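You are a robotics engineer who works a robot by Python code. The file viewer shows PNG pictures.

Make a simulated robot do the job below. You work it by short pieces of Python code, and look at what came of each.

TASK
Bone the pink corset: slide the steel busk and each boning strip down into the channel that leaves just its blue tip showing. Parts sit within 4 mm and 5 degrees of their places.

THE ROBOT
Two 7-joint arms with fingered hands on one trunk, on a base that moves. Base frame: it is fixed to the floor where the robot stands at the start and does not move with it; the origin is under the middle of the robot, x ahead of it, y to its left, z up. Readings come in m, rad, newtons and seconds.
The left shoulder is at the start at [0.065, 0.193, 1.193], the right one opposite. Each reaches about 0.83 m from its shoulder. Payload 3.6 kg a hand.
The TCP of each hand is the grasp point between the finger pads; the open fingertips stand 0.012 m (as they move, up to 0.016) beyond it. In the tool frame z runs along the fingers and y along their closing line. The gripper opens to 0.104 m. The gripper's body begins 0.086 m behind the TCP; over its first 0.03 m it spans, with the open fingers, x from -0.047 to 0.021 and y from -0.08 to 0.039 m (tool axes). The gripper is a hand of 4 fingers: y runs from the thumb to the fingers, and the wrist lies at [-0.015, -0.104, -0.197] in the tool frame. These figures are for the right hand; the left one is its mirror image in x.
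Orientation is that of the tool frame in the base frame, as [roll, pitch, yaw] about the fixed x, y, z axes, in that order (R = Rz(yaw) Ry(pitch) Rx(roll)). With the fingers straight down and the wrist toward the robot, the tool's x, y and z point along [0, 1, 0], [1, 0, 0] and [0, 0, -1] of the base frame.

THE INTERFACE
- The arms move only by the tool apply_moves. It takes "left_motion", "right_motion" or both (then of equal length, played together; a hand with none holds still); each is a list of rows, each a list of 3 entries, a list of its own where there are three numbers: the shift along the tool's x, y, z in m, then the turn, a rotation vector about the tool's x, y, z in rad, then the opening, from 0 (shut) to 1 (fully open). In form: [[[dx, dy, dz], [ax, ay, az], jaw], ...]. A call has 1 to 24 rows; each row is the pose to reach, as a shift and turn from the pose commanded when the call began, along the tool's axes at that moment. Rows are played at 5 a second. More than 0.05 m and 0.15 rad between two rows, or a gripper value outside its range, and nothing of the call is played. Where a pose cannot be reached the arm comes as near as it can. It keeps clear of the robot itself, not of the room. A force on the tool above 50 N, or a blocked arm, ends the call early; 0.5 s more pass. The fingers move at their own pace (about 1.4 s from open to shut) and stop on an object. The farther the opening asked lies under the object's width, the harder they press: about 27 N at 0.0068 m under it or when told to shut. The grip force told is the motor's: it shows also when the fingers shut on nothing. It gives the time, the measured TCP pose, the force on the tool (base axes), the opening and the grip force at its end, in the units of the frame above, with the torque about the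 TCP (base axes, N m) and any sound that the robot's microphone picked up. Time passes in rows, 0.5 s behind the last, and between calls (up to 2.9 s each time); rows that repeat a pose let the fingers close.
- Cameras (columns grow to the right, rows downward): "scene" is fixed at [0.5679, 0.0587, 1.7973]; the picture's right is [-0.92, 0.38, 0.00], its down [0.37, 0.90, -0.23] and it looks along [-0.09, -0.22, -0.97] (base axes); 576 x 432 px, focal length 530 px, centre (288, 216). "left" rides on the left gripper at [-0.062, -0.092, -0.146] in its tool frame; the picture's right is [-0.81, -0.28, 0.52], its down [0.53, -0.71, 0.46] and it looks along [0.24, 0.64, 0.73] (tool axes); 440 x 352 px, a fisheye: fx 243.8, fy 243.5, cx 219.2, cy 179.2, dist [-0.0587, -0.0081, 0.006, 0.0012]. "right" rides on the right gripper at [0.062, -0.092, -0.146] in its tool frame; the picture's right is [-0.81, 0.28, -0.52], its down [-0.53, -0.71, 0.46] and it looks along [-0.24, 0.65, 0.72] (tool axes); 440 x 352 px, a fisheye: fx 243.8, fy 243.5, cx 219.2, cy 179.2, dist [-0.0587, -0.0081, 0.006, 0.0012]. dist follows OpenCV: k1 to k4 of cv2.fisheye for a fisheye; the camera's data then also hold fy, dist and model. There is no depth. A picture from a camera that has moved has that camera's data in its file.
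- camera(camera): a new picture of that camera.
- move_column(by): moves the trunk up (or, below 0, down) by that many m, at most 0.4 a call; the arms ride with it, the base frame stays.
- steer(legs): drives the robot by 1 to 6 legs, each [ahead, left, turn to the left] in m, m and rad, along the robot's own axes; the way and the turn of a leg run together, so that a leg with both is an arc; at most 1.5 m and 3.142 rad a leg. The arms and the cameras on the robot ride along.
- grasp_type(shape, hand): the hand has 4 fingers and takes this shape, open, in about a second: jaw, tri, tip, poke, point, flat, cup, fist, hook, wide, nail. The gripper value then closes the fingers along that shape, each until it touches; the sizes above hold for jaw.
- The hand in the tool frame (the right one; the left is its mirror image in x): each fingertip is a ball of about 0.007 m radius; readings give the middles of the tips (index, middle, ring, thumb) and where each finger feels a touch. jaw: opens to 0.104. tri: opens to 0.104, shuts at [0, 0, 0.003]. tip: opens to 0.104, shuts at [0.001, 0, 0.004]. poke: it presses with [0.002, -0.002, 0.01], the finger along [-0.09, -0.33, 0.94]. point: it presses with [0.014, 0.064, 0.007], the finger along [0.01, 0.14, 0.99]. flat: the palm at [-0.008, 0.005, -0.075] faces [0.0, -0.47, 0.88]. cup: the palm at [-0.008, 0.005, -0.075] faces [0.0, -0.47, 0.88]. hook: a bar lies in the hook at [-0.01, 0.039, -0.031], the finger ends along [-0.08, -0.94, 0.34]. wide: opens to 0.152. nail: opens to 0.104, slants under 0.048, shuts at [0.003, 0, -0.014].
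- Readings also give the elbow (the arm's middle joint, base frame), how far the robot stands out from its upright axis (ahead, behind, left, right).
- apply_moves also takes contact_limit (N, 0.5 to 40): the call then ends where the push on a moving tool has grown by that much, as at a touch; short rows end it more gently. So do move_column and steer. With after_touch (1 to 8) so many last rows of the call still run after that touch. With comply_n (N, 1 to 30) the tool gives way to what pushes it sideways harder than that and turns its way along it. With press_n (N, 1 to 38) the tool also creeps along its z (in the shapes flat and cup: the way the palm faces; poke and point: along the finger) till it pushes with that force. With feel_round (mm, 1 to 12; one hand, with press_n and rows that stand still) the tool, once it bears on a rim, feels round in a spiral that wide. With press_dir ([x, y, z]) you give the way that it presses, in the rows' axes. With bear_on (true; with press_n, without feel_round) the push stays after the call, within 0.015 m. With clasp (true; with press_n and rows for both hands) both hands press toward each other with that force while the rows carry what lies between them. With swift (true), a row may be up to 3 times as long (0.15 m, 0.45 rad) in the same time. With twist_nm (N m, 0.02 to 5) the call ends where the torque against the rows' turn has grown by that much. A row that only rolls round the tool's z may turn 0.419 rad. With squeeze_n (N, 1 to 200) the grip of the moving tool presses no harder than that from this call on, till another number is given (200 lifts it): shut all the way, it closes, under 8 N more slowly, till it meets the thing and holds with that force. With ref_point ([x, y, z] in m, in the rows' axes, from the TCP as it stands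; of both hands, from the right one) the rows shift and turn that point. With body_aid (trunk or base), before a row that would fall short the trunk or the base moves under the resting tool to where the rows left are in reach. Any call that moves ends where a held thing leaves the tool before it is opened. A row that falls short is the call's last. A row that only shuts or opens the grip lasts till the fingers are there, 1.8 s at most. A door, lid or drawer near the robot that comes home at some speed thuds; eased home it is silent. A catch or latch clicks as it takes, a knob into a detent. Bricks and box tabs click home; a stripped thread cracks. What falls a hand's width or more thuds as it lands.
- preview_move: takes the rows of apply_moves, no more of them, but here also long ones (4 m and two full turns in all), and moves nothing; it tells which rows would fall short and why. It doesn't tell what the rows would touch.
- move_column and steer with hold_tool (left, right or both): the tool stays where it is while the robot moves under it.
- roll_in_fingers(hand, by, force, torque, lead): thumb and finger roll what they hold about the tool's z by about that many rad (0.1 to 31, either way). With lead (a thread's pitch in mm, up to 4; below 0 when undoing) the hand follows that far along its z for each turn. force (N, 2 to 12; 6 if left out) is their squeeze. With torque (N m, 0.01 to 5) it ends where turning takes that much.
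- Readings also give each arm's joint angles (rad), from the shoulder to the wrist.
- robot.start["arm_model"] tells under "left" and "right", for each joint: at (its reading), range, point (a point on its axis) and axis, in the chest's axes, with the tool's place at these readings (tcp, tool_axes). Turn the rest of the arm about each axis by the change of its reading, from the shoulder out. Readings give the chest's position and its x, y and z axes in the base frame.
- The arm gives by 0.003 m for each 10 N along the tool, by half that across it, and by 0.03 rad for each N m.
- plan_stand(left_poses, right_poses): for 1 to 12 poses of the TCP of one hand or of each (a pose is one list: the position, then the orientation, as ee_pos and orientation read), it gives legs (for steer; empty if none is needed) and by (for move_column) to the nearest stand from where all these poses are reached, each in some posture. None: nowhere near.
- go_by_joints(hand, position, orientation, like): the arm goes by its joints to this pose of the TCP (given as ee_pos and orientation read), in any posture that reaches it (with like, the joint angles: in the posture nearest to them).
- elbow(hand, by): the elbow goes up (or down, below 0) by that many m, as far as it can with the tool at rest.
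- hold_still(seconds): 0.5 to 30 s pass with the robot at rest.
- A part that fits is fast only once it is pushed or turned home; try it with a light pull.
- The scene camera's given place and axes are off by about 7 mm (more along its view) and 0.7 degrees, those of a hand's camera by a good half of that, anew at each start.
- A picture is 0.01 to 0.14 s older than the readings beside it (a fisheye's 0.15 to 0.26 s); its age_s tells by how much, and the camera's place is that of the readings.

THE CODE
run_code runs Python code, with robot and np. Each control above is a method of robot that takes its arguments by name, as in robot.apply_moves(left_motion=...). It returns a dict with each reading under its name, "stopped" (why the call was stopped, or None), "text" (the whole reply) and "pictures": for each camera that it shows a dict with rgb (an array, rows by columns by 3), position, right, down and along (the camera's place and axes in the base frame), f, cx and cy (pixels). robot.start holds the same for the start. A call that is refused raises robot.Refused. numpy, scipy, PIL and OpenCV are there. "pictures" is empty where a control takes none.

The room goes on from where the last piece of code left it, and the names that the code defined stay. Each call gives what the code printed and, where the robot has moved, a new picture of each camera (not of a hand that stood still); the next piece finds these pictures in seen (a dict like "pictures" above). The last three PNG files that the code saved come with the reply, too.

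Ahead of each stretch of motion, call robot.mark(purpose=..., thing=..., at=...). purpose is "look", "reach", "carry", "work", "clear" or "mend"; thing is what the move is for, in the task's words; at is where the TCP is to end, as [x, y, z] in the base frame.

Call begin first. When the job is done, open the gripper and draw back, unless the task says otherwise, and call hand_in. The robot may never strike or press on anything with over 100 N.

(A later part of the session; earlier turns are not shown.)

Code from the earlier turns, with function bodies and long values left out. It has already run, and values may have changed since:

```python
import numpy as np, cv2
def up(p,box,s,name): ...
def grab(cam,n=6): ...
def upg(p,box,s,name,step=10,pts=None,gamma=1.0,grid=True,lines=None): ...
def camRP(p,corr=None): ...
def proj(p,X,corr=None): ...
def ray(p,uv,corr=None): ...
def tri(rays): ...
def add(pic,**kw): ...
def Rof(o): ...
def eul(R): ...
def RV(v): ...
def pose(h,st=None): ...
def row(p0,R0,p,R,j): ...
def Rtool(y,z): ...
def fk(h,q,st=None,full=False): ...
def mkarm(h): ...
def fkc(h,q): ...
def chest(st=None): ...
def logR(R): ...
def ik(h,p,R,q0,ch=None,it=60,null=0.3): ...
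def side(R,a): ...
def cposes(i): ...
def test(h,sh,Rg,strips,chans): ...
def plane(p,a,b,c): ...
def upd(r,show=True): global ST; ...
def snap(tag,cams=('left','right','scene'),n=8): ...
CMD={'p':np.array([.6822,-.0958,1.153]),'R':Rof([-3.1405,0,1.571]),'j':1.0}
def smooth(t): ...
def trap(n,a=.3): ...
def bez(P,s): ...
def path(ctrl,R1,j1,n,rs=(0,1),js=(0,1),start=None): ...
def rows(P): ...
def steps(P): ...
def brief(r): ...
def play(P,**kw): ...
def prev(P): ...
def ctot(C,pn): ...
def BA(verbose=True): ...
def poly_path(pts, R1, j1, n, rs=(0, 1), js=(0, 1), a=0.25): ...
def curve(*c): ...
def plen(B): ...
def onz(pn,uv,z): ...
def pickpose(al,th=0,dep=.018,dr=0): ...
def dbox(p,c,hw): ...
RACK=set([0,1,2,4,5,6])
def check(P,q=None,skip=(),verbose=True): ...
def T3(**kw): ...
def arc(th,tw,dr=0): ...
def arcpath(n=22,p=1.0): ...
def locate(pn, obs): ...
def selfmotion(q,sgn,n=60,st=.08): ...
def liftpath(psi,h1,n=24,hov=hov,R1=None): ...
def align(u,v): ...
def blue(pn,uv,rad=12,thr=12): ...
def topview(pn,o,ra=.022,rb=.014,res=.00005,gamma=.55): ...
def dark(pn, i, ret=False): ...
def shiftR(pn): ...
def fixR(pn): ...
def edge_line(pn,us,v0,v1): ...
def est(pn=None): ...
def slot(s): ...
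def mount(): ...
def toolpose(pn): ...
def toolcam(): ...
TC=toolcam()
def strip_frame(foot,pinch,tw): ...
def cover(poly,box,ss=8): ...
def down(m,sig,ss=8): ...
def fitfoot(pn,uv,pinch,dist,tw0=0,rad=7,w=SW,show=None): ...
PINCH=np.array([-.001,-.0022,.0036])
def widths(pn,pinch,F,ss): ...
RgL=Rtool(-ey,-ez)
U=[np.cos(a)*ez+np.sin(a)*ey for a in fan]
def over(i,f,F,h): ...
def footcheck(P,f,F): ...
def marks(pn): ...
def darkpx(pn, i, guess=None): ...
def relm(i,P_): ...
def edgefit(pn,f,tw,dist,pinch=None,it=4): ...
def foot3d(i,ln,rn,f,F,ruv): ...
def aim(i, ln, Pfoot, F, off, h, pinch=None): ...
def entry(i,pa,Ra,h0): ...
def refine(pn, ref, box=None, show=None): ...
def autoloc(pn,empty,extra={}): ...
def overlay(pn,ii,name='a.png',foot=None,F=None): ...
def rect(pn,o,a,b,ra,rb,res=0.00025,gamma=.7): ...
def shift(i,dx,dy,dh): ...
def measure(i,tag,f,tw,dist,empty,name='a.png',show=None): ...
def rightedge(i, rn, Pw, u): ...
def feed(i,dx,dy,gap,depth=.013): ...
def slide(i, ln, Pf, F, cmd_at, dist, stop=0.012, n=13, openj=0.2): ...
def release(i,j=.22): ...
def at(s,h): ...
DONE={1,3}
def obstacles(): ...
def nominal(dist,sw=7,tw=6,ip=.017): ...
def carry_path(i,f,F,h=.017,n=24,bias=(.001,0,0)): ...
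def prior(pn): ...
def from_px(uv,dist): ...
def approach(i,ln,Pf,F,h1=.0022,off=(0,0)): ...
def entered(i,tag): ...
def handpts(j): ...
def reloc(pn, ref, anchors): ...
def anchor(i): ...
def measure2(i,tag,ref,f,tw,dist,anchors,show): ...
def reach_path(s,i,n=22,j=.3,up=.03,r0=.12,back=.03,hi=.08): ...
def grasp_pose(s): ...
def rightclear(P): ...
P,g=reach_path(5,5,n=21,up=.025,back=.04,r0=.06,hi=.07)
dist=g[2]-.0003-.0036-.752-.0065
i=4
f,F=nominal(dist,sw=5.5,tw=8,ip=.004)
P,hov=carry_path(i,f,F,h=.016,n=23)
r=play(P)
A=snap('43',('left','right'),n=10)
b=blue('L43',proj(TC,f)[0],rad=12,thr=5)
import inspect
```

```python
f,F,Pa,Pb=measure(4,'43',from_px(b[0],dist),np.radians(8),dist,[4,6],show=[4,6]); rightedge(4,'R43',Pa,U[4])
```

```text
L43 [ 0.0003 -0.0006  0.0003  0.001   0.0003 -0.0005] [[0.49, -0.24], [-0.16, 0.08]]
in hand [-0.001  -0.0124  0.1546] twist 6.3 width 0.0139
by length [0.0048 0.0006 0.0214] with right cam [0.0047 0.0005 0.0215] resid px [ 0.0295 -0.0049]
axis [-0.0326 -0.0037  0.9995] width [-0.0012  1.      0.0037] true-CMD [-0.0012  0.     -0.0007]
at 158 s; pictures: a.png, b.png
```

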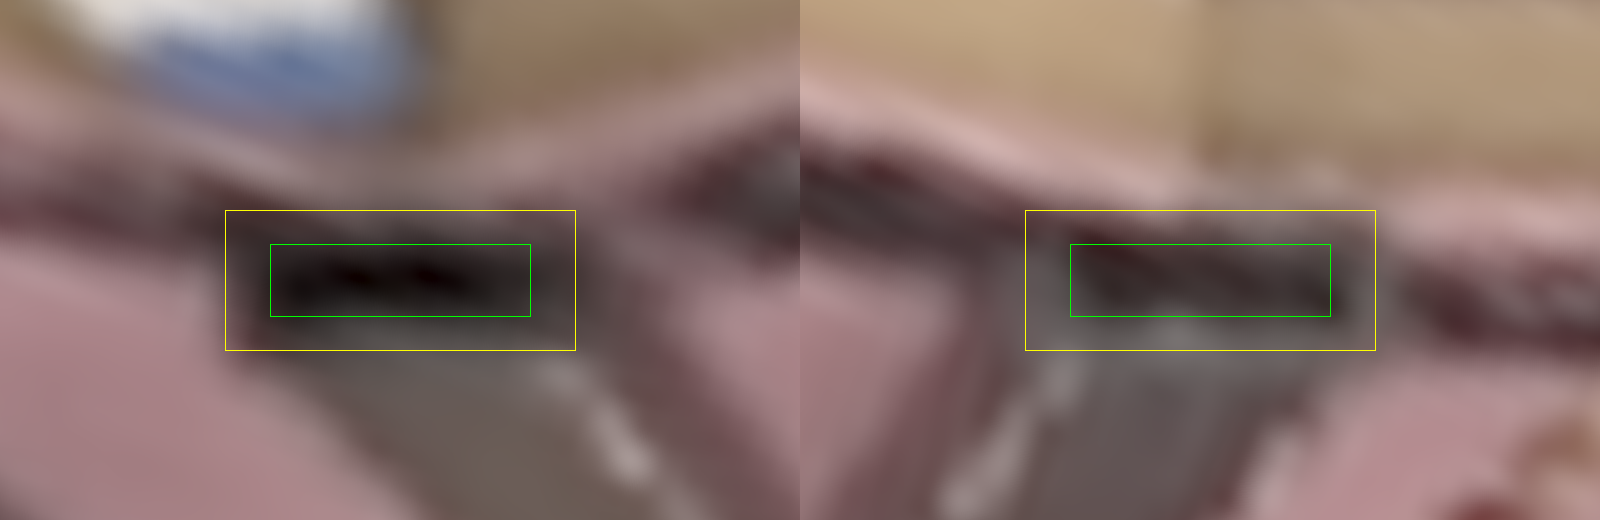

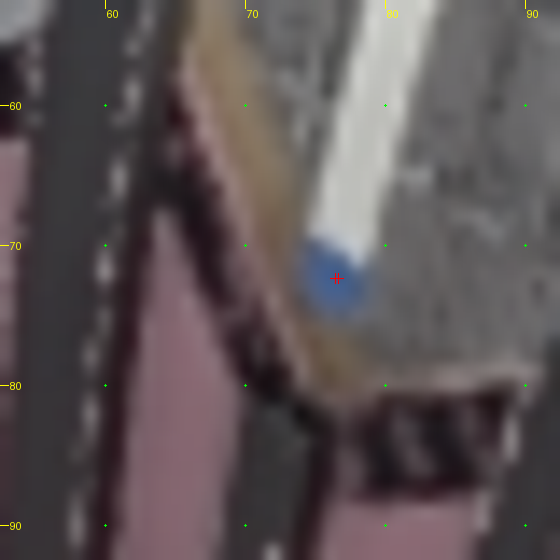

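```python
F=strip_frame(f,PINCH,np.radians(7))
P,f=approach(4,'L43',Pb,F,h1=.0025,off=(-.0003,-.0004))
for p in P: print(np.round(p[0],4))
prev(P)
robot.mark(purpose='carry',thing='medium boning strip',at=P[-1][0].tolist())
r=play(P)
A=snap('44',('left','right'),n=10); prior('L44')
b=blue('L44',proj(TC,f)[0],rad=12,thr=5); print(b, proj(TC,f)[0])
f,F,Pa,Pb=measure(4,'44',from_px(b[0],dist),np.radians(7),dist,[6],show=[4,6]); rightedge(4,'R44',Pa,U[4])
```

```text
lateral [-0.      0.0004  0.    ] h0 0.0155 turn [-0.19  1.91 -0.97]
[ 0.7108 -0.1904  1.1385]
[ 0.7108 -0.1904  1.1368]
[ 0.7108 -0.1904  1.1336]
[ 0.7108 -0.1903  1.1303]
[ 0.7108 -0.1901  1.1275]
[ 0.7108 -0.1901  1.1262]
[ 0.7108 -0.19    1.1258]
(np.float64(0.0033782277659710025), np.float64(0.015004254661902042)) every row is in reach
left fingertips at the last pose, as now bent (base frame): [[0.715, -0.191, 1.121], [0.703, -0.184, 1.183], [0.699, -0.168, 1.191], [0.703, -0.19, 1.122]]
t 159.5 stopped None | ee [ 0.7099 -0.1889  1.1274] err [-0.0009  0.0011  0.0016] rot err [ 0.01 -0.11 -0.08]
  F [-0.5, 0.1, 0.2] M [-0.03, 0.0, 0.02] w 0.0 grip 6.2 tips [[-0.0016, 0.0053, 0.0036], [0.0091, -0.0026, -0.0581], [0.0252, -0.0053, -0.0649], [0.0004, -0.0078, 0.0027]] q [2.557, 0.3, -1.922, 1.541, 1.377, -1.229, 1.312]
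  > left_touch: [[-0.0011, 0.0004, 0.0047], -, -, [-0.0014, -0.0027, 0.0028]]
  > left joints allow a turn about the tool's z of: [1.92, -1.396]
(array([286.889 , 273.4052]), array([-0.9283,  0.3719]), array([3.1763, 7.6263]), np.float32(947.39996)) [285.6269 269.9356]
L44 [ 0.0003 -0.0008  0.      0.001   0.0003 -0.0008] [[0.39, -0.27]]
in hand [-0.0005 -0.0164  0.1543] twist 6.5 width 0.0138
by length [-0.0035 -0.0005  0.0101] with right cam [-0.0034 -0.0004  0.0096] resid px [0.3608 0.0796]
axis [0.0275 0.003  0.9996] width [ 0.0023  1.     -0.0031] true-CMD [-0.0002  0.0002  0.001 ]
at 160 s; pictures: scene, left, a.png, b.png
```

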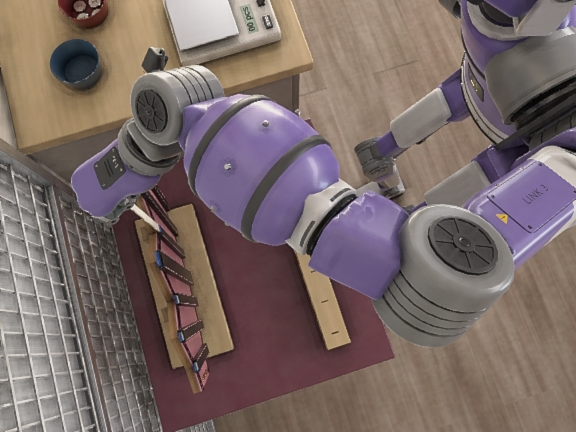

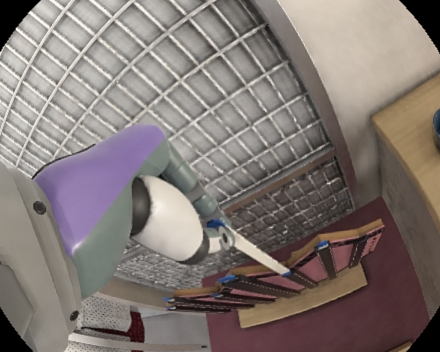

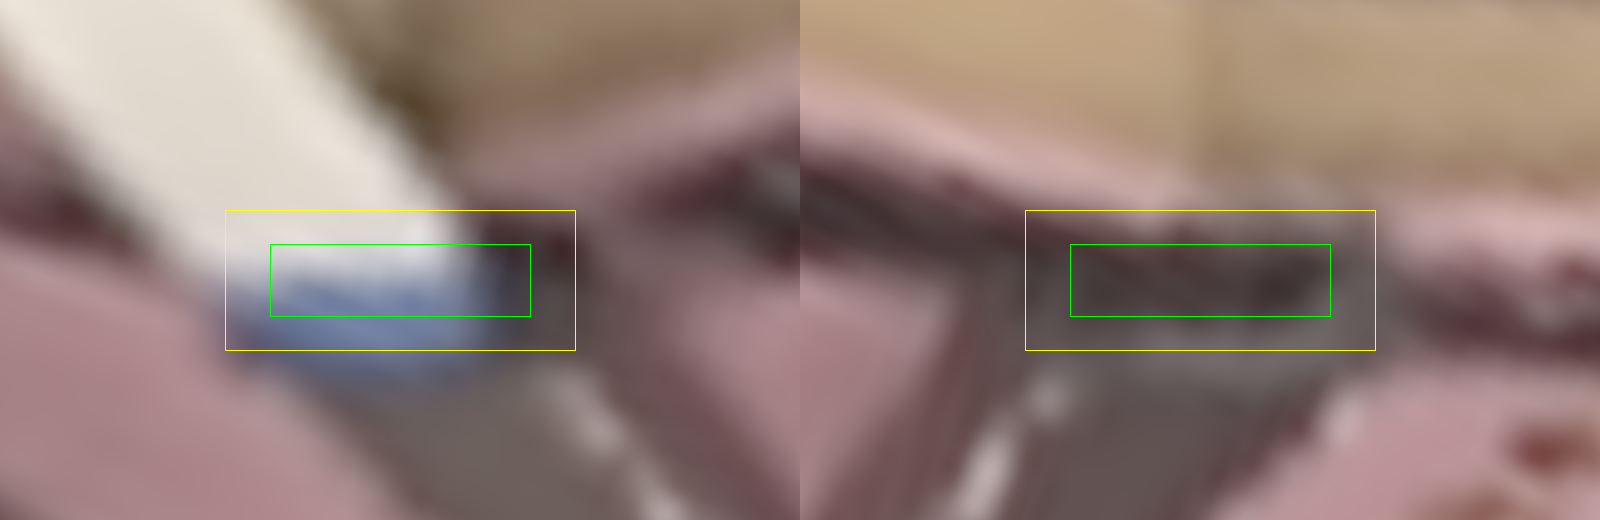

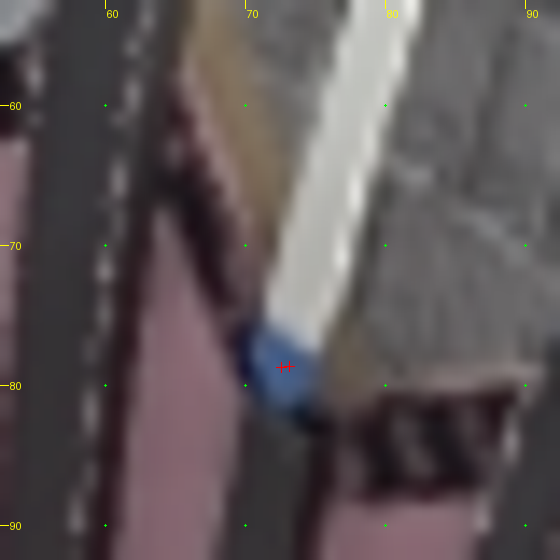

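```python
A=snap('45',('left','right'),n=10); prior('L45')
b=blue('L45',proj(TC,f)[0],rad=12,thr=5); print(b, proj(TC,f)[0])
f,F,Pa,Pb=measure(4,'45',from_px(b[0],dist),np.radians(7),dist,[6],show=[4,6]); rightedge(4,'R45',Pa,U[4])
upg(A['left'],(190,190,310,290),8,'c.png')
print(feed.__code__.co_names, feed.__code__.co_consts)
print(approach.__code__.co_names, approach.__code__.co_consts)
```

```text
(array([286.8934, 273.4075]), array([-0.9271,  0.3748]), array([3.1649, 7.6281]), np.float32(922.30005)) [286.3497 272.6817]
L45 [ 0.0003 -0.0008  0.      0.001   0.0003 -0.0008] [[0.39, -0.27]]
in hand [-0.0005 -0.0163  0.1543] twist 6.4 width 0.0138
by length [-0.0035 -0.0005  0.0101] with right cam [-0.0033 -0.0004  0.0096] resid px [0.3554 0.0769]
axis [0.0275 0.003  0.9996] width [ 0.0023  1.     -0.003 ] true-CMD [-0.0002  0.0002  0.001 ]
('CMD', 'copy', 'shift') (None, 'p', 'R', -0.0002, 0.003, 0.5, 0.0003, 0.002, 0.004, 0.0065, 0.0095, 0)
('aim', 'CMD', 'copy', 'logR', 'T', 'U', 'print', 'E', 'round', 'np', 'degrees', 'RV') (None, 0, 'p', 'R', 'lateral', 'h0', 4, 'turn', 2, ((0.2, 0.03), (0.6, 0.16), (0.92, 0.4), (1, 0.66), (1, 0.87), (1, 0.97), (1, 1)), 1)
at 160 s; pictures: a.png, b.png, c.png
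```

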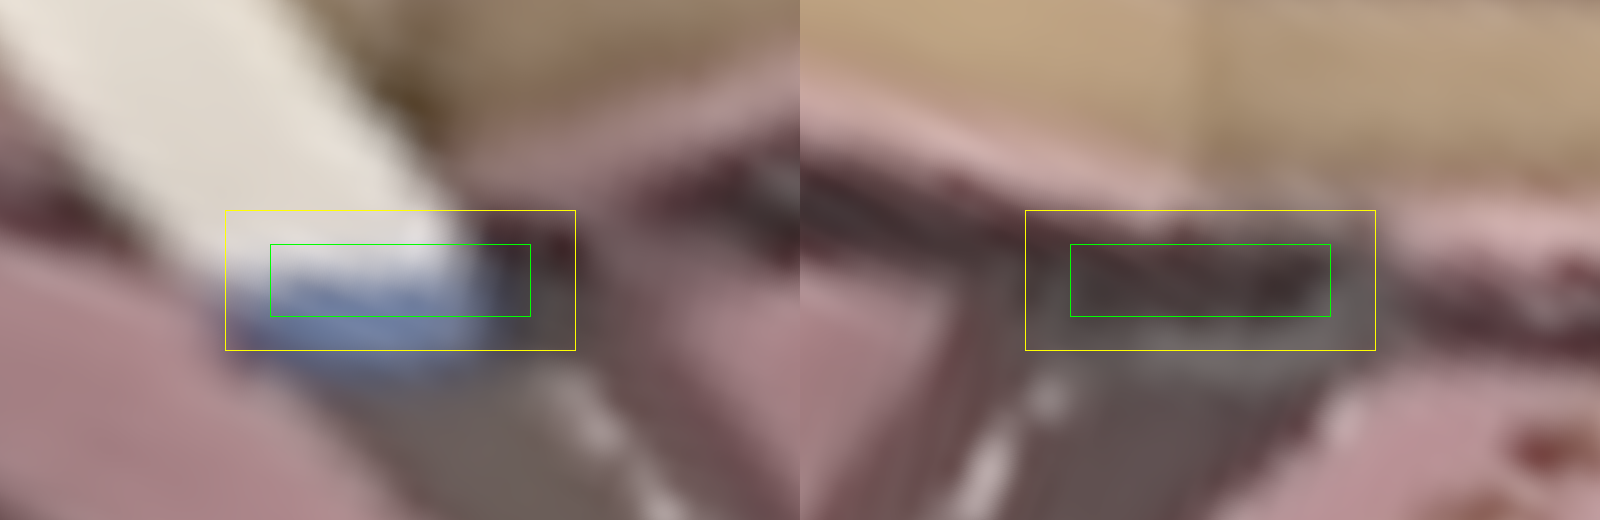

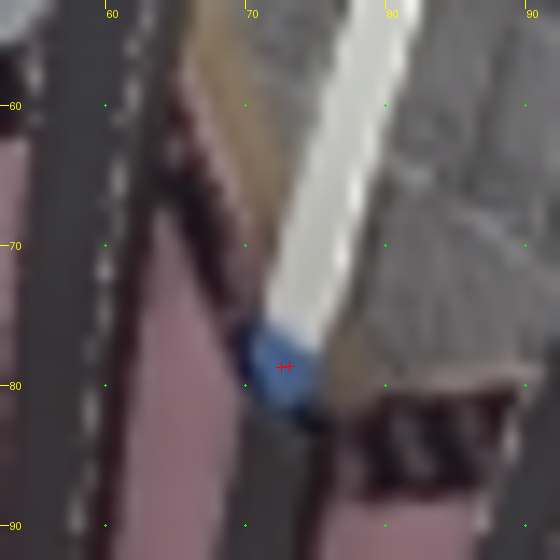

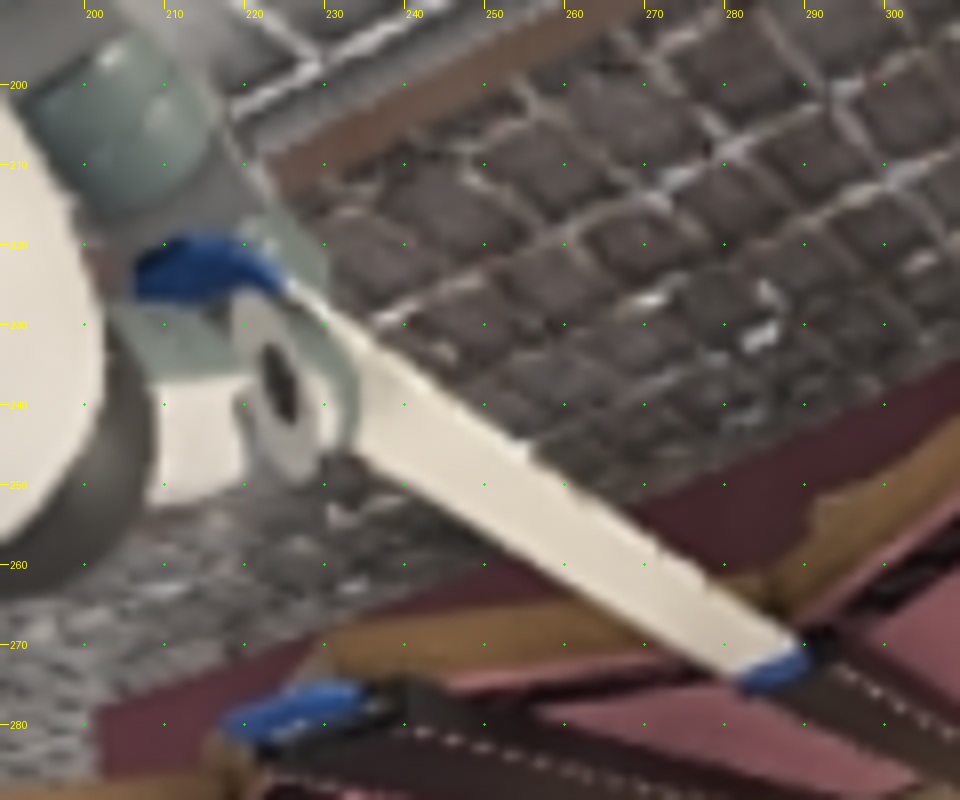

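```python
F=strip_frame(f,PINCH,np.radians(6.6))
c0=dict(CMD)
P,f=approach(4,'L45',(Pa+Pb)/2,F,h1=.0025,off=(-.0004,0))
P=[P[1],P[2],P[4],P[6]]
for p in P: print(np.round(p[0]-c0['p'],4))
robot.mark(purpose='carry',thing='medium boning strip',at=P[-1][0].tolist())
r=play(P)
A=snap('46',('left','right'),n=10); prior('L46')
b=blue('L46',proj(TC,f)[0],rad=12,thr=5); print(b, proj(TC,f)[0])
f,F,Pa,Pb=measure(4,'46',from_px(b[0],dist),np.radians(7),dist,[6],show=[4,6]); rightedge(4,'R46',Pa,U[4])
```

```text
lateral [ 0.0012 -0.0001 -0.    ] h0 0.0038 turn [ 0.14 -1.53 -0.34]
[-0.0007  0.0001 -0.0002]
[-0.001   0.0002 -0.0005]
[-0.0011  0.0002 -0.0011]
[-0.0011  0.0002 -0.0013]
t 160.7 stopped None | ee [ 0.7094 -0.1891  1.1248] err [-0.0003  0.0007  0.0002] rot err [0.04 0.22 0.43]
  F [-0.2, -0.3, 0.6] M [0.03, -0.01, 0.0] w 0.0 grip 6.1 tips [[-0.0016, 0.0053, 0.0036], [0.0091, -0.0026, -0.0581], [0.0252, -0.0053, -0.0649], [0.0004, -0.0078, 0.0027]] q [2.557, 0.305, -1.929, 1.573, 1.342, -1.222, 1.353]
  > left_touch: [[-0.0011, 0.0008, 0.0043], -, -, [-0.0013, -0.0015, 0.0031]]
  > left joints allow a turn about the tool's z of: [1.92, -1.571]
(array([286.6332, 273.6743]), array([-0.9288,  0.3707]), array([3.1926, 8.175 ]), np.float32(770.30005)) [286.3447 272.6784]
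L46 [-0.0001 -0.0011  0.0004  0.0014 -0.0005 -0.0008] [[0.11, -0.17]]
in hand [-0.0003 -0.0165  0.1543] twist 5.1 width 0.0135
by length [-0.0006 -0.0004  0.0076] with right cam [0.0001 0.0002 0.0055] resid px [0.0737 0.0231]
axis [ 0.0051 -0.      1.    ] width [-0.0008  1.      0.    ] true-CMD [ 0.0004 -0.0001 -0.0001]
at 161 s; pictures: scene, a.png, b.png
```

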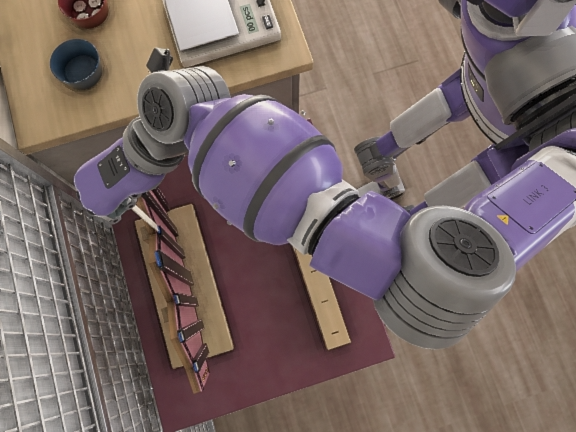

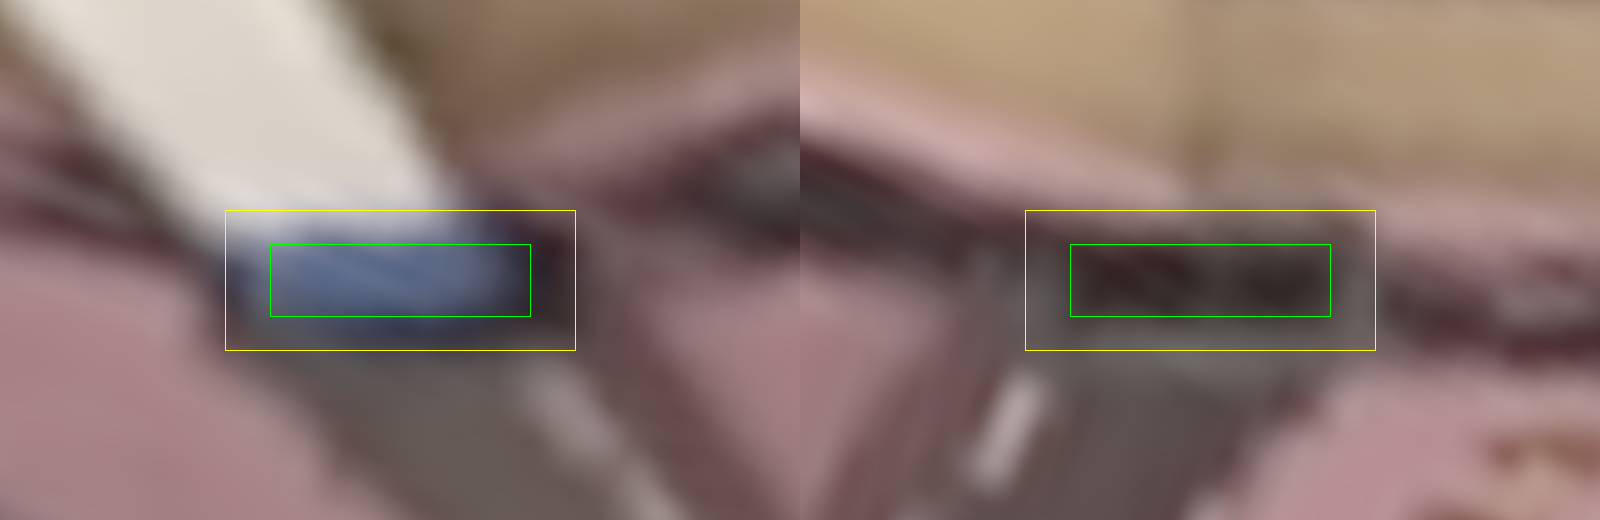

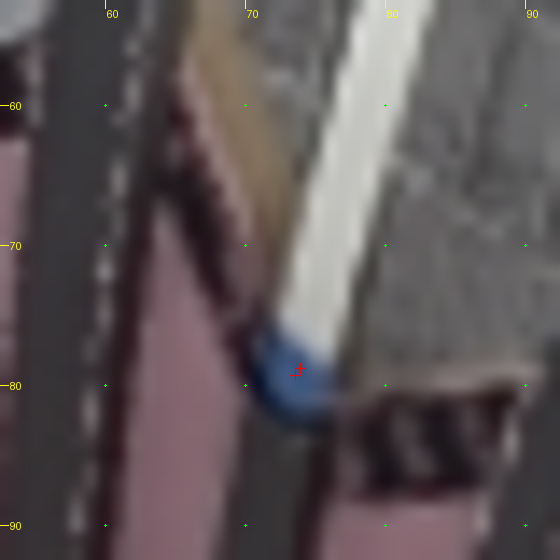

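```python
cA=dict(CMD); P=feed(4,0.0,0.0,.001)
for p in P: print(np.round(p[0]-cA['p'],4))
robot.mark(purpose='work',thing='medium boning strip',at=P[-1][0].tolist())
r=play(P,contact_limit=2.5)
A=snap('47',('left','right'),n=8); entered(4,'47')
```

```text
[ 0.      0.     -0.0002]
[ 0.      0.0001 -0.0013]
[ 0.      0.0002 -0.003 ]
[ 0.      0.0003 -0.005 ]
[ 0.      0.0004 -0.0075]
[ 0.      0.0005 -0.0105]
[ 0.0001  0.0007 -0.014 ]
t 162.5 stopped None | ee [ 0.709  -0.1886  1.1101] err [-0.0007  0.0005 -0.0005] rot err [0.04 0.22 0.43]
  F [0.7, -0.1, 0.2] M [0.0, 0.02, -0.06] w 0.0 grip 5.8 tips [[-0.0016, 0.0053, 0.0036], [0.0091, -0.0026, -0.0581], [0.0252, -0.0053, -0.0649], [0.0, -0.0065, 0.0028]] q [2.536, 0.312, -1.939, 1.595, 1.312, -1.211, 1.381]
  > left_touch: [[-0.0009, -0.0004, 0.0044], -, -, [-0.0008, -0.0021, 0.0035]]
  > left joints allow a turn about the tool's z of: [2.094, -1.571]
at 162 s; pictures: scene, left, t.png
```

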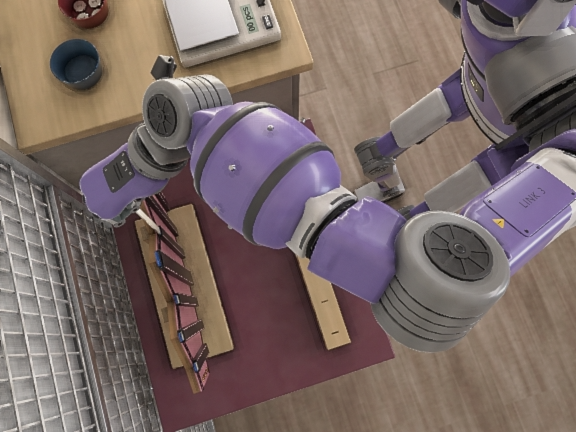

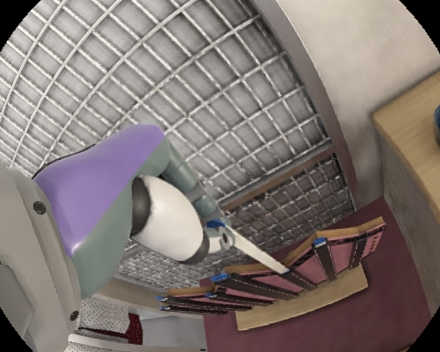

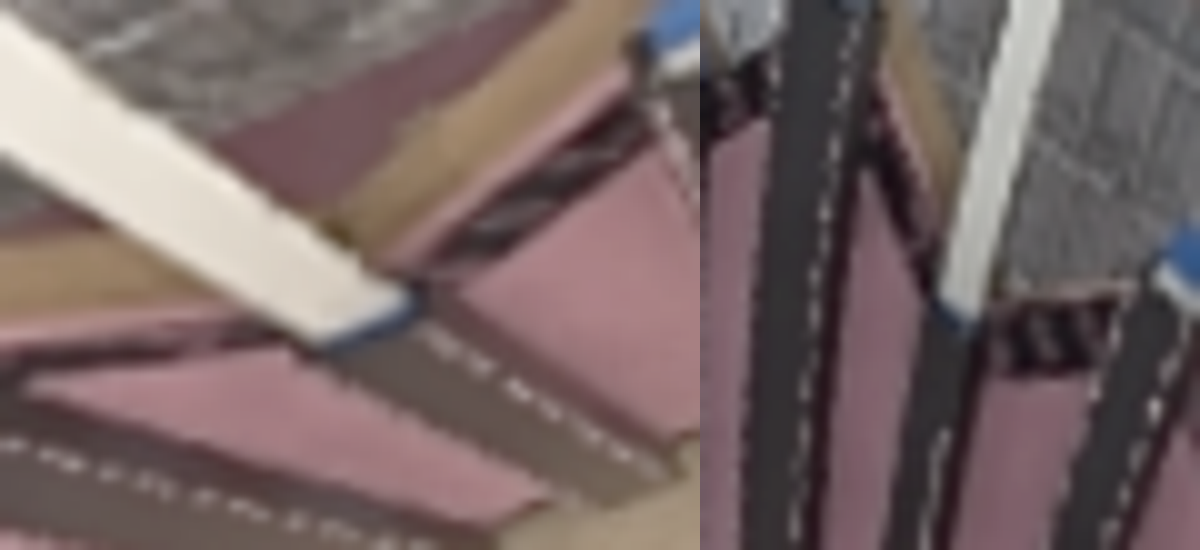

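```python
for st in (.016,.02,.024):
    P=slide(4,'L46',(Pa+Pb)/2,F,(cA['p'],cA['R']),dist,stop=st,n=11)
    print(st,np.round(P[-1][0],4)); check(P+[(P[-1][0],P[-1][1],.22)]); rightclear(P)
```

```text
lateral [ 0.0005 -0.0001 -0.    ] turn 0.3 travel 0.12790307367993906
0.016 [ 0.7097 -0.1824  0.9829]
margin 0.54 err 0.0 q [ 2.    0.39 -1.62  1.66  0.8  -1.38  1.38] [('corset', (0.003, 10, 9)), ('tip3', (0.012, 9, 13)), ('tip5', (0.043, 7, 10)), ('tip2', (0.084, 10, 13)), ('fence', (0.1, 1, 5))]
to right hand 0.194
lateral [ 0.0005 -0.0001 -0.    ] turn 0.3 travel 0.12390307367993908
0.02 [ 0.7097 -0.1826  0.9869]
margin 0.54 err 0.0 q [ 2.01  0.39 -1.62  1.66  0.81 -1.38  1.38] [('corset', (0.006, 10, 9)), ('tip3', (0.012, 9, 13)), ('tip5', (0.043, 7, 1)), ('tip2', (0.087, 11, 13)), ('fence', (0.1, 1, 5))]
to right hand 0.194
lateral [ 0.0005 -0.0001 -0.    ] turn 0.3 travel 0.11990307367993908
0.024 [ 0.7097 -0.1828  0.9909]
margin 0.54 err 0.0 q [ 2.02  0.39 -1.62  1.66  0.82 -1.38  1.38] [('corset', (0.01, 10, 9)), ('tip3', (0.012, 10, 13)), ('tip5', (0.043, 7, 1)), ('tip2', (0.089, 11, 13)), ('fence', (0.1, 1, 5))]
to right hand 0.194
at 162 s; pictures: none, as the robot has not moved
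```

```python
P=slide(4,'L46',(Pa+Pb)/2,F,(cA['p'],cA['R']),dist,stop=.018,n=11)
prev(P)
robot.mark(purpose='work',thing='medium boning strip',at=P[-1][0].tolist())
r=play(P)
A=snap('48',('left','right'),n=6); entered(4,'48')
```

```text
lateral [ 0.0005 -0.0001 -0.    ] turn 0.3 travel 0.12590307367993908
(np.float64(0.016351048529862296), np.float64(0.002598832433250186)) every row is in reach
left fingertips at the last pose, as now bent (base frame): [[0.714, -0.184, 0.981], [0.7, -0.176, 1.042], [0.696, -0.161, 1.049], [0.702, -0.182, 0.981]]
t 164.9 stopped None | ee [ 0.7088 -0.1806  0.9852] err [-0.0009  0.0019  0.0003] rot err [-0.26 -0.07  0.18]
  F [-0.4, 0.3, 0.9] M [0.05, 0.0, -0.02] w 0.0 grip 5.9 tips [[-0.0016, 0.0035, 0.0035], [0.0091, -0.0026, -0.0581], [0.0252, -0.0053, -0.0649], [-0.0007, -0.0073, 0.0036]] q [2.337, 0.309, -2.063, 1.667, 1.028, -1.103, 1.613]
  > left_touch: [[-0.0004, -0.0001, 0.0031], -, -, [-0.0008, -0.0016, 0.004]]
  > left joints allow a turn about the tool's z of: [0.873, -1.745]
at 165 s; pictures: scene, left, t.png
```

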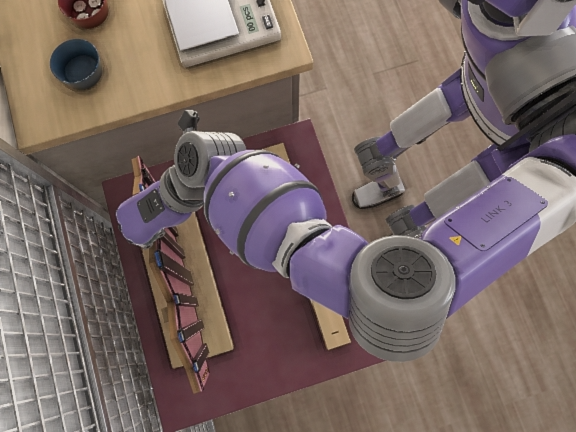

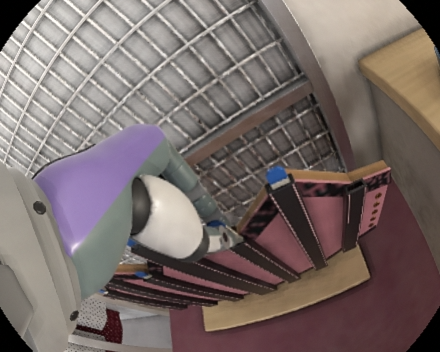

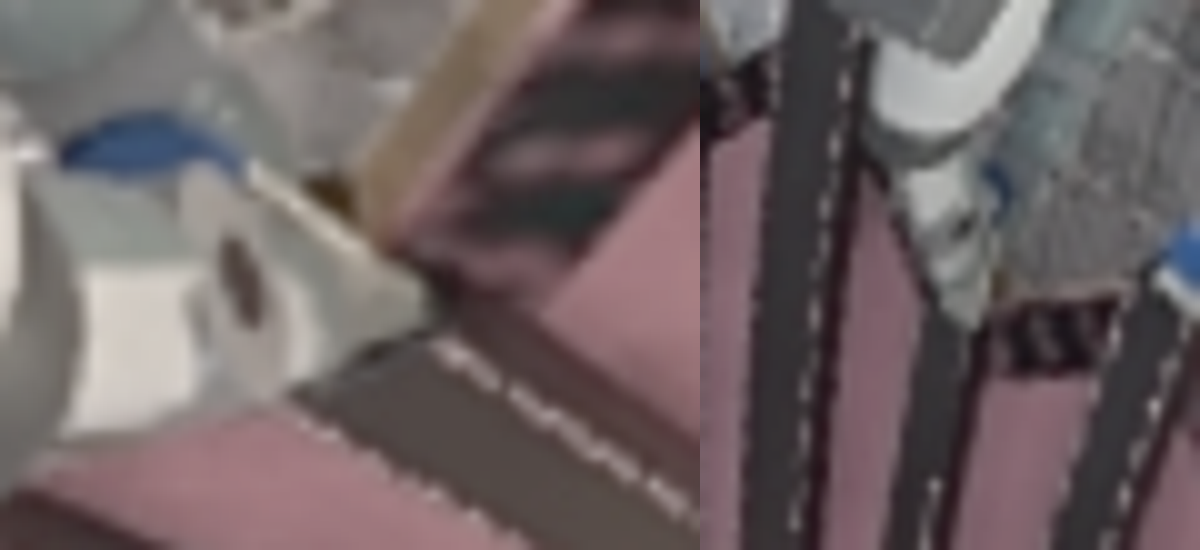

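```python
P=release(4)
for p in P: print(np.round(p[0]-CMD['p'],4),p[2])
check(P)
robot.mark(purpose='clear',thing='medium boning strip',at=P[-1][0].tolist())
r=play(P)
A=snap('49',('left','right'),n=6); entered(4,'49')
```

```text
[0. 0. 0.] 0.22
[-0.     -0.0003  0.005 ] 0.22
[-0.0001 -0.0007  0.014 ] 0.22
[-0.0001 -0.001   0.02  ] 0.22
margin 0.65 err 0.0 q [ 2.12  0.39 -1.71  1.66  0.9  -1.34  1.42] [('corset', (0.006, 0, 0)), ('tip3', (0.012, 0, 13)), ('tip5', (0.047, 3, 9)), ('tip2', (0.085, 0, 13)), ('fence', (0.101, 3, 5))]
t 167.1 stopped None | ee [ 0.7104 -0.1846  1.004 ] err [ 0.0007 -0.001  -0.0009] rot err [-0.14 -0.13  0.12]
  F [0.9, 0.4, 0.4] M [0.01, -0.02, 0.0] w 0.0255 grip 0.1 tips [[-0.0011, 0.0193, 0.0046], [0.0088, -0.0045, -0.0466], [0.0251, -0.0072, -0.0557], [-0.0007, -0.0199, 0.003]] q [2.365, 0.307, -2.053, 1.662, 1.07, -1.11, 1.585]
  > left joints allow a turn about the tool's z of: [2.094, -1.745]
at 167 s; pictures: scene, left, t.png
```

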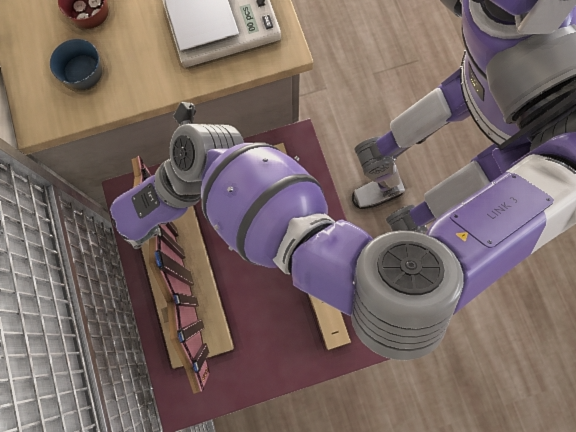

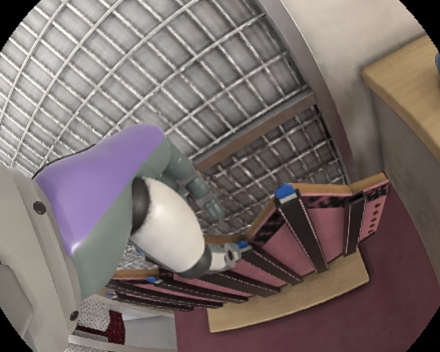

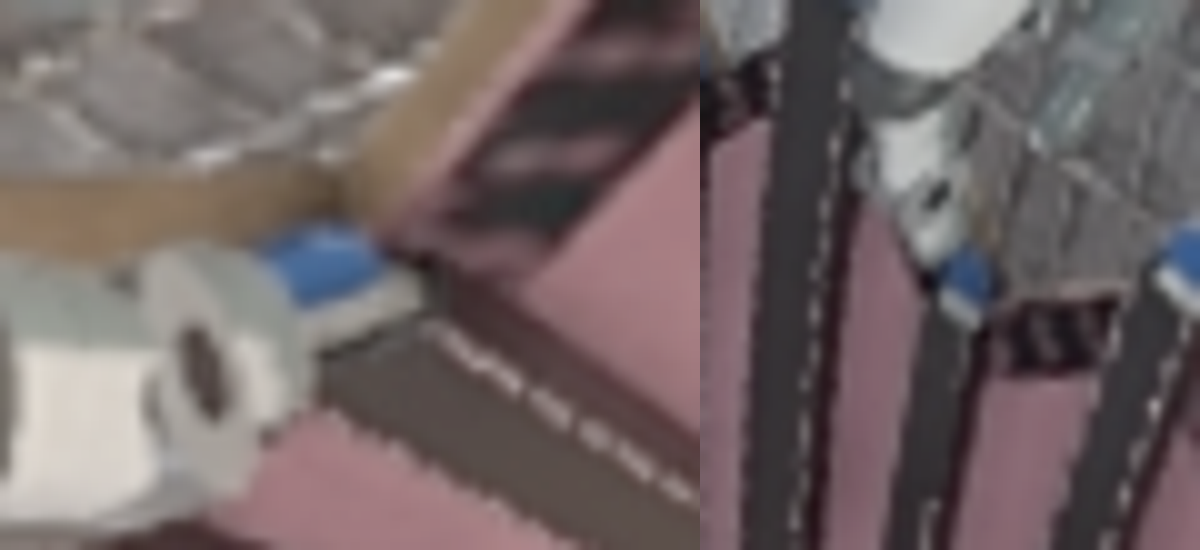

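```python
DONE.add(4)
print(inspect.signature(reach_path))
P,g=reach_path(4,4,up=.04)
print(g,len(P)); prev(P); check(P); rightclear(P)
for p in P: print(np.round(p[0],4),p[2])
```

```text
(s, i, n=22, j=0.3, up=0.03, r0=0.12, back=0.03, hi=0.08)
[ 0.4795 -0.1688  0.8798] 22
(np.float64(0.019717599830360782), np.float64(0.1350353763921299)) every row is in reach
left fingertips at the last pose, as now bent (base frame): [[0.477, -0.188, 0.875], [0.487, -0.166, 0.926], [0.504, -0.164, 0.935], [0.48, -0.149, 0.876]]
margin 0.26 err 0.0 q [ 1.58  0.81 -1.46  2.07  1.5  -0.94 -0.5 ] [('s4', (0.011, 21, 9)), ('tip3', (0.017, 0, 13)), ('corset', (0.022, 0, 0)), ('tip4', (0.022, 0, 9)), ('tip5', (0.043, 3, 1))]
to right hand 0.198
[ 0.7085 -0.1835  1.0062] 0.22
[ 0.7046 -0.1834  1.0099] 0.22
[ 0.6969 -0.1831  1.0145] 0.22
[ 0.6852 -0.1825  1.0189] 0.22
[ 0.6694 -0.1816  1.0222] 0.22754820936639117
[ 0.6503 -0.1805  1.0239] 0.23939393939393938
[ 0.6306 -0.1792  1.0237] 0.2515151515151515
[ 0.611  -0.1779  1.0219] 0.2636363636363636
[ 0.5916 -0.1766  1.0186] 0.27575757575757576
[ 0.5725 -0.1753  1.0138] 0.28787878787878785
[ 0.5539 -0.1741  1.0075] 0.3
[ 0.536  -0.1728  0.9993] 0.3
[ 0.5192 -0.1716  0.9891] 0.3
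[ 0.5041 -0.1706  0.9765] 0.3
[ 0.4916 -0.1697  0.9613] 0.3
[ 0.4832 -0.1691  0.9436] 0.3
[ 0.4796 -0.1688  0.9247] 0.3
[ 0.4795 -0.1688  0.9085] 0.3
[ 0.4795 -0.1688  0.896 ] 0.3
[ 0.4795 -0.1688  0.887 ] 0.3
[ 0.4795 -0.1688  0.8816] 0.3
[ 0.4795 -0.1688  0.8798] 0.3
at 167 s; pictures: scene
```

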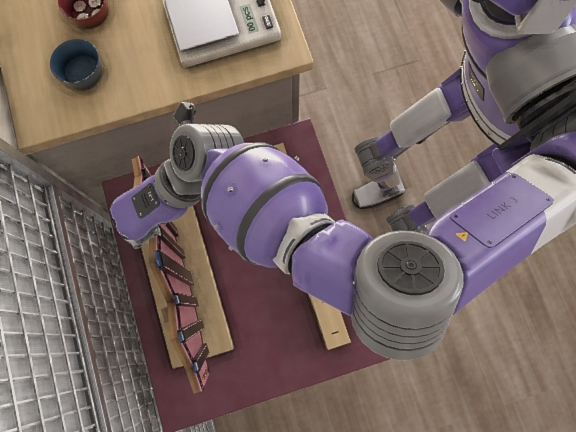

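```python
robot.mark(purpose='reach',thing='short boning strip',at=g.tolist())
r=play(P+[(g,RgL,0.0)],squeeze_n=6)
A=snap('50',('left','right'),n=6)
upg(A['left'],(190,190,310,290),8,'a.png')
RACK.discard(4); dist=g[2]-.0003-.0036-.752-.0065; print(dist)
i=6
f,F=nominal(dist,sw=5.5,tw=7,ip=.004)
P,hov=carry_path(i,f,F,h=.016,n=24)
print(hov)
prev(P); check(P); footcheck(P[7:],f,F); rightclear(P)
for p in P: print(np.round(p[0],4))
```

```text
t 173.9 stopped None | ee [ 0.4773 -0.1692  0.8782] err [-0.0022 -0.0004 -0.0016] rot err [-0.02  0.17  0.32]
  F [0.7, -0.4, -0.5] M [-0.03, 0.01, 0.04] w 0.0 grip 5.8 tips [[-0.0021, 0.003, 0.0044], [0.0085, -0.003, -0.0505], [0.0249, -0.0064, -0.0606], [-0.0001, -0.0087, 0.003]] q [2.138, 0.714, -2.15, 2.077, 1.752, -0.489, -0.529]
  > left_touch: [[-0.0003, -0.0015, 0.0036], -, -, [-0.0013, -0.0028, 0.0032]]
  > left joints allow a turn about the tool's z of: [3.142, 0.0]
0.11744675764377938
[ 0.7012 -0.3126  1.0959]
(np.float64(0.023946289063000985), np.float64(0.12714432806127254)) every row is in reach
left fingertips at the last pose, as now bent (base frame): [[0.705, -0.314, 1.091], [0.691, -0.314, 1.147], [0.686, -0.299, 1.158], [0.692, -0.312, 1.091]]
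margin 0.26 err 0.0 q [ 2.28 -0.1  -1.66  1.21  1.08 -1.53  1.29] [('rack', (0.084, 0, 0)), ('tip5', (0.09, 23, 9)), ('fence', (0.099, 23, 5)), ('corset', (0.105, 23, 9)), ('table', (0.131, 0, 0))]
strip clearance (np.float64(0.0104), 'cor-0.155', 16)
to right hand 0.056
[ 0.4795 -0.1688  0.8815]
[ 0.4795 -0.1688  0.8865]
[ 0.4795 -0.1688  0.8948]
[ 0.4795 -0.1688  0.9065]
[ 0.4795 -0.1688  0.9214]
[ 0.4798 -0.1692  0.9397]
[ 0.4831 -0.1723  0.9608]
[ 0.4901 -0.1789  0.9827]
[ 0.4999 -0.1878  1.0026]
[ 0.5118 -0.1983  1.0205]
[ 0.5252 -0.2099  1.0365]
[ 0.54   -0.2221  1.0509]
[ 0.5559 -0.2347  1.0636]
[ 0.5728 -0.2474  1.0749]
[ 0.5905 -0.2602  1.0847]
[ 0.6092 -0.2727  1.0929]
[ 0.6288 -0.2847  1.0994]
[ 0.6474 -0.2949  1.1035]
[ 0.6638 -0.3027  1.1053]
[ 0.6777 -0.3082  1.1051]
[ 0.6888 -0.3114  1.1033]
[ 0.6964 -0.3128  1.1004]
[ 0.7003 -0.3128  1.0973]
[ 0.7012 -0.3126  1.0959]
at 174 s; pictures: scene, left, a.png
```

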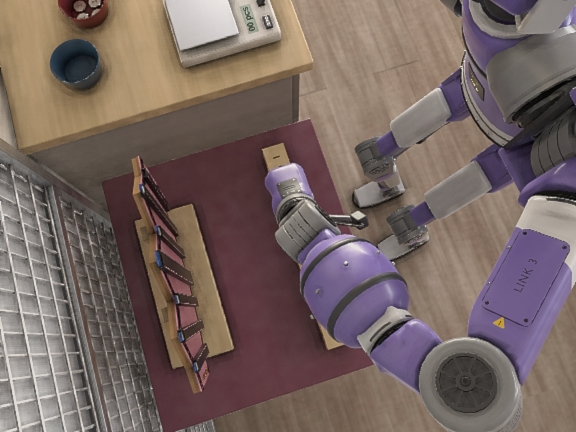

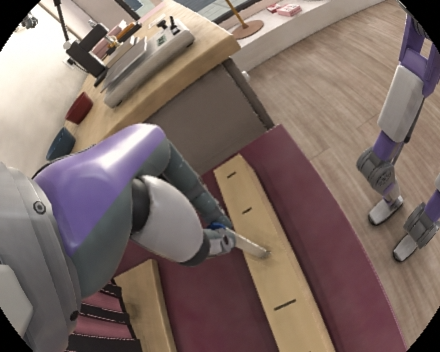

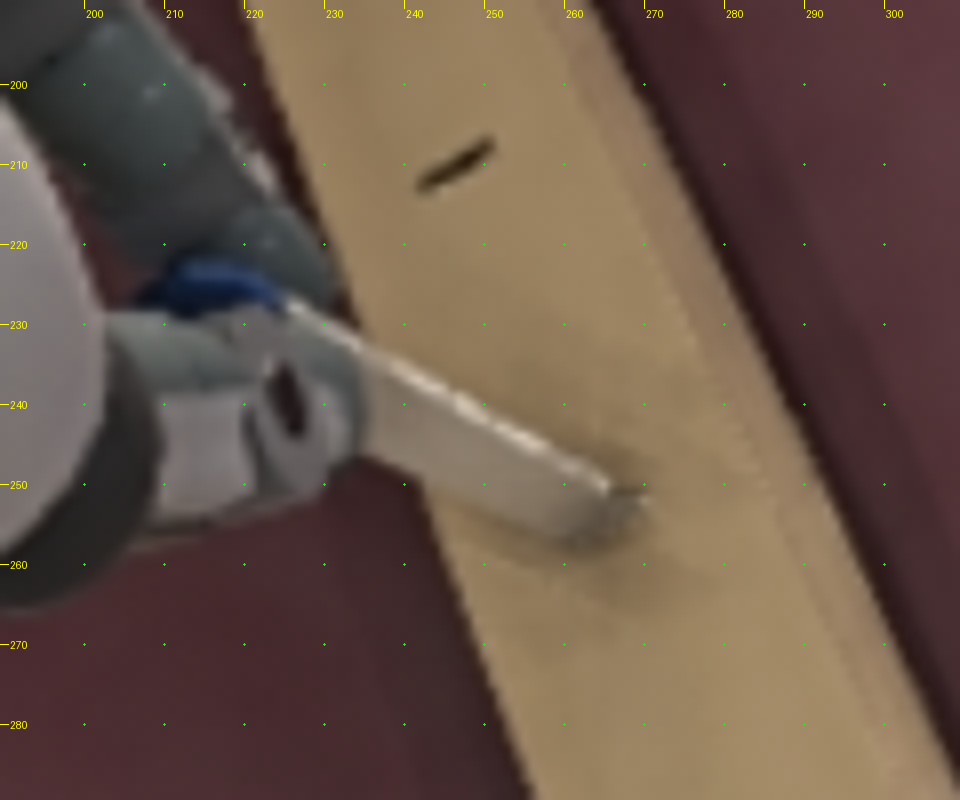

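```python
Rl=P[-1][1]
for dz in (0,.03,.06,.09,.11):
    Q=[(hov-U[6]*dz,Rl,0.0)]
    print(dz, np.round(Q[0][0],3), end=' '); rightclear(Q)
check([(hov-U[6]*dz,Rl,0.0) for dz in (0,.03,.06,.09,.11)]+[(hov-U[6]*.11,Rl,.22)])
for k in range(10,24): print(k,end=' '); rightclear([P[k]])
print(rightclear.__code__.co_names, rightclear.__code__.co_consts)
```

```text
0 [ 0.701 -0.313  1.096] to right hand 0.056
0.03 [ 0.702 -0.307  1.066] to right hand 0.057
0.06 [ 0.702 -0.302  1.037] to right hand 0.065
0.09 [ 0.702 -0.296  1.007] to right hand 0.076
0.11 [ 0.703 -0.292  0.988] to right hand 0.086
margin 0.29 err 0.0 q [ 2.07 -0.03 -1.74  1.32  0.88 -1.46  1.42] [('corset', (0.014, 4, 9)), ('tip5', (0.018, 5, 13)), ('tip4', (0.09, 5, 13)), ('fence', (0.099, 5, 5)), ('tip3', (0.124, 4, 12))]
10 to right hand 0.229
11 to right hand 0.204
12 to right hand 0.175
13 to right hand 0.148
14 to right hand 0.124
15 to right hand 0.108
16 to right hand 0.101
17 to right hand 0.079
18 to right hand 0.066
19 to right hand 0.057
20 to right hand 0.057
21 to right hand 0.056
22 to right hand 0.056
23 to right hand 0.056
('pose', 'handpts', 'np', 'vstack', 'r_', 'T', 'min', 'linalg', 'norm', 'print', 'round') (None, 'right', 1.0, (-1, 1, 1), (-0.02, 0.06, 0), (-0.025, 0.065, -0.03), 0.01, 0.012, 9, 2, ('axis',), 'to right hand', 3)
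at 174 s; pictures: none, as the robot has not moved
```

```python
robot.mark(purpose='carry',thing='short boning strip',at=hov.tolist())
r=play(P)
A=snap('51',('left','right'),n=10); prior('L51')
b=blue('L51',proj(TC,f)[0],rad=12,thr=5); print(b, proj(TC,f)[0])
f,F,Pa,Pb=measure(6,'51',from_px(b[0],dist),np.radians(7),dist,[6],show=[6,5]); rightedge(6,'R51',Pa,U[6])
```

```text
t 179.2 stopped None | ee [ 0.7011 -0.3136  1.0944] err [-0.0001 -0.001  -0.0015] rot err [-0.15  0.    0.1 ]
  F [0.6, -1.0, -0.1] M [0.01, 0.01, 0.0] w 0.0 grip 5.8 tips [[-0.0022, 0.0041, 0.0031], [0.0078, -0.0026, -0.0579], [0.0262, -0.0042, -0.0662], [-0.0001, -0.0077, 0.0034]] q [2.363, -0.103, -1.759, 1.222, 1.182, -1.461, 1.33]
  > left_touch: [[-0.0023, -0.0021, 0.0047], -, -, [-0.0002, -0.0034, 0.0028]]
  > left joints allow a turn about the tool's z of: [1.745, -0.524]
(array([275.6979, 268.421 ]), array([-0.9542,  0.2993]), array([2.8564, 7.4156]), np.float32(830.60004)) [277.322  267.4724]
L51 [ 0.0008 -0.0007  0.0001  0.001   0.0009 -0.0006] [[0.6, -0.31]]
in hand [ 0.0024 -0.0127  0.1205] twist 7.4 width 0.0129
by length [0.002  0.0003 0.0209] with right cam [ 0.0016 -0.0001  0.0221] resid px [-0.2419 -0.3373]
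axis [-0.0045 -0.0205  0.9998] width [-0.0004  0.9998  0.0205] true-CMD [ 0.0003 -0.0019 -0.0015]
at 179 s; pictures: scene, left, a.png, b.png
```

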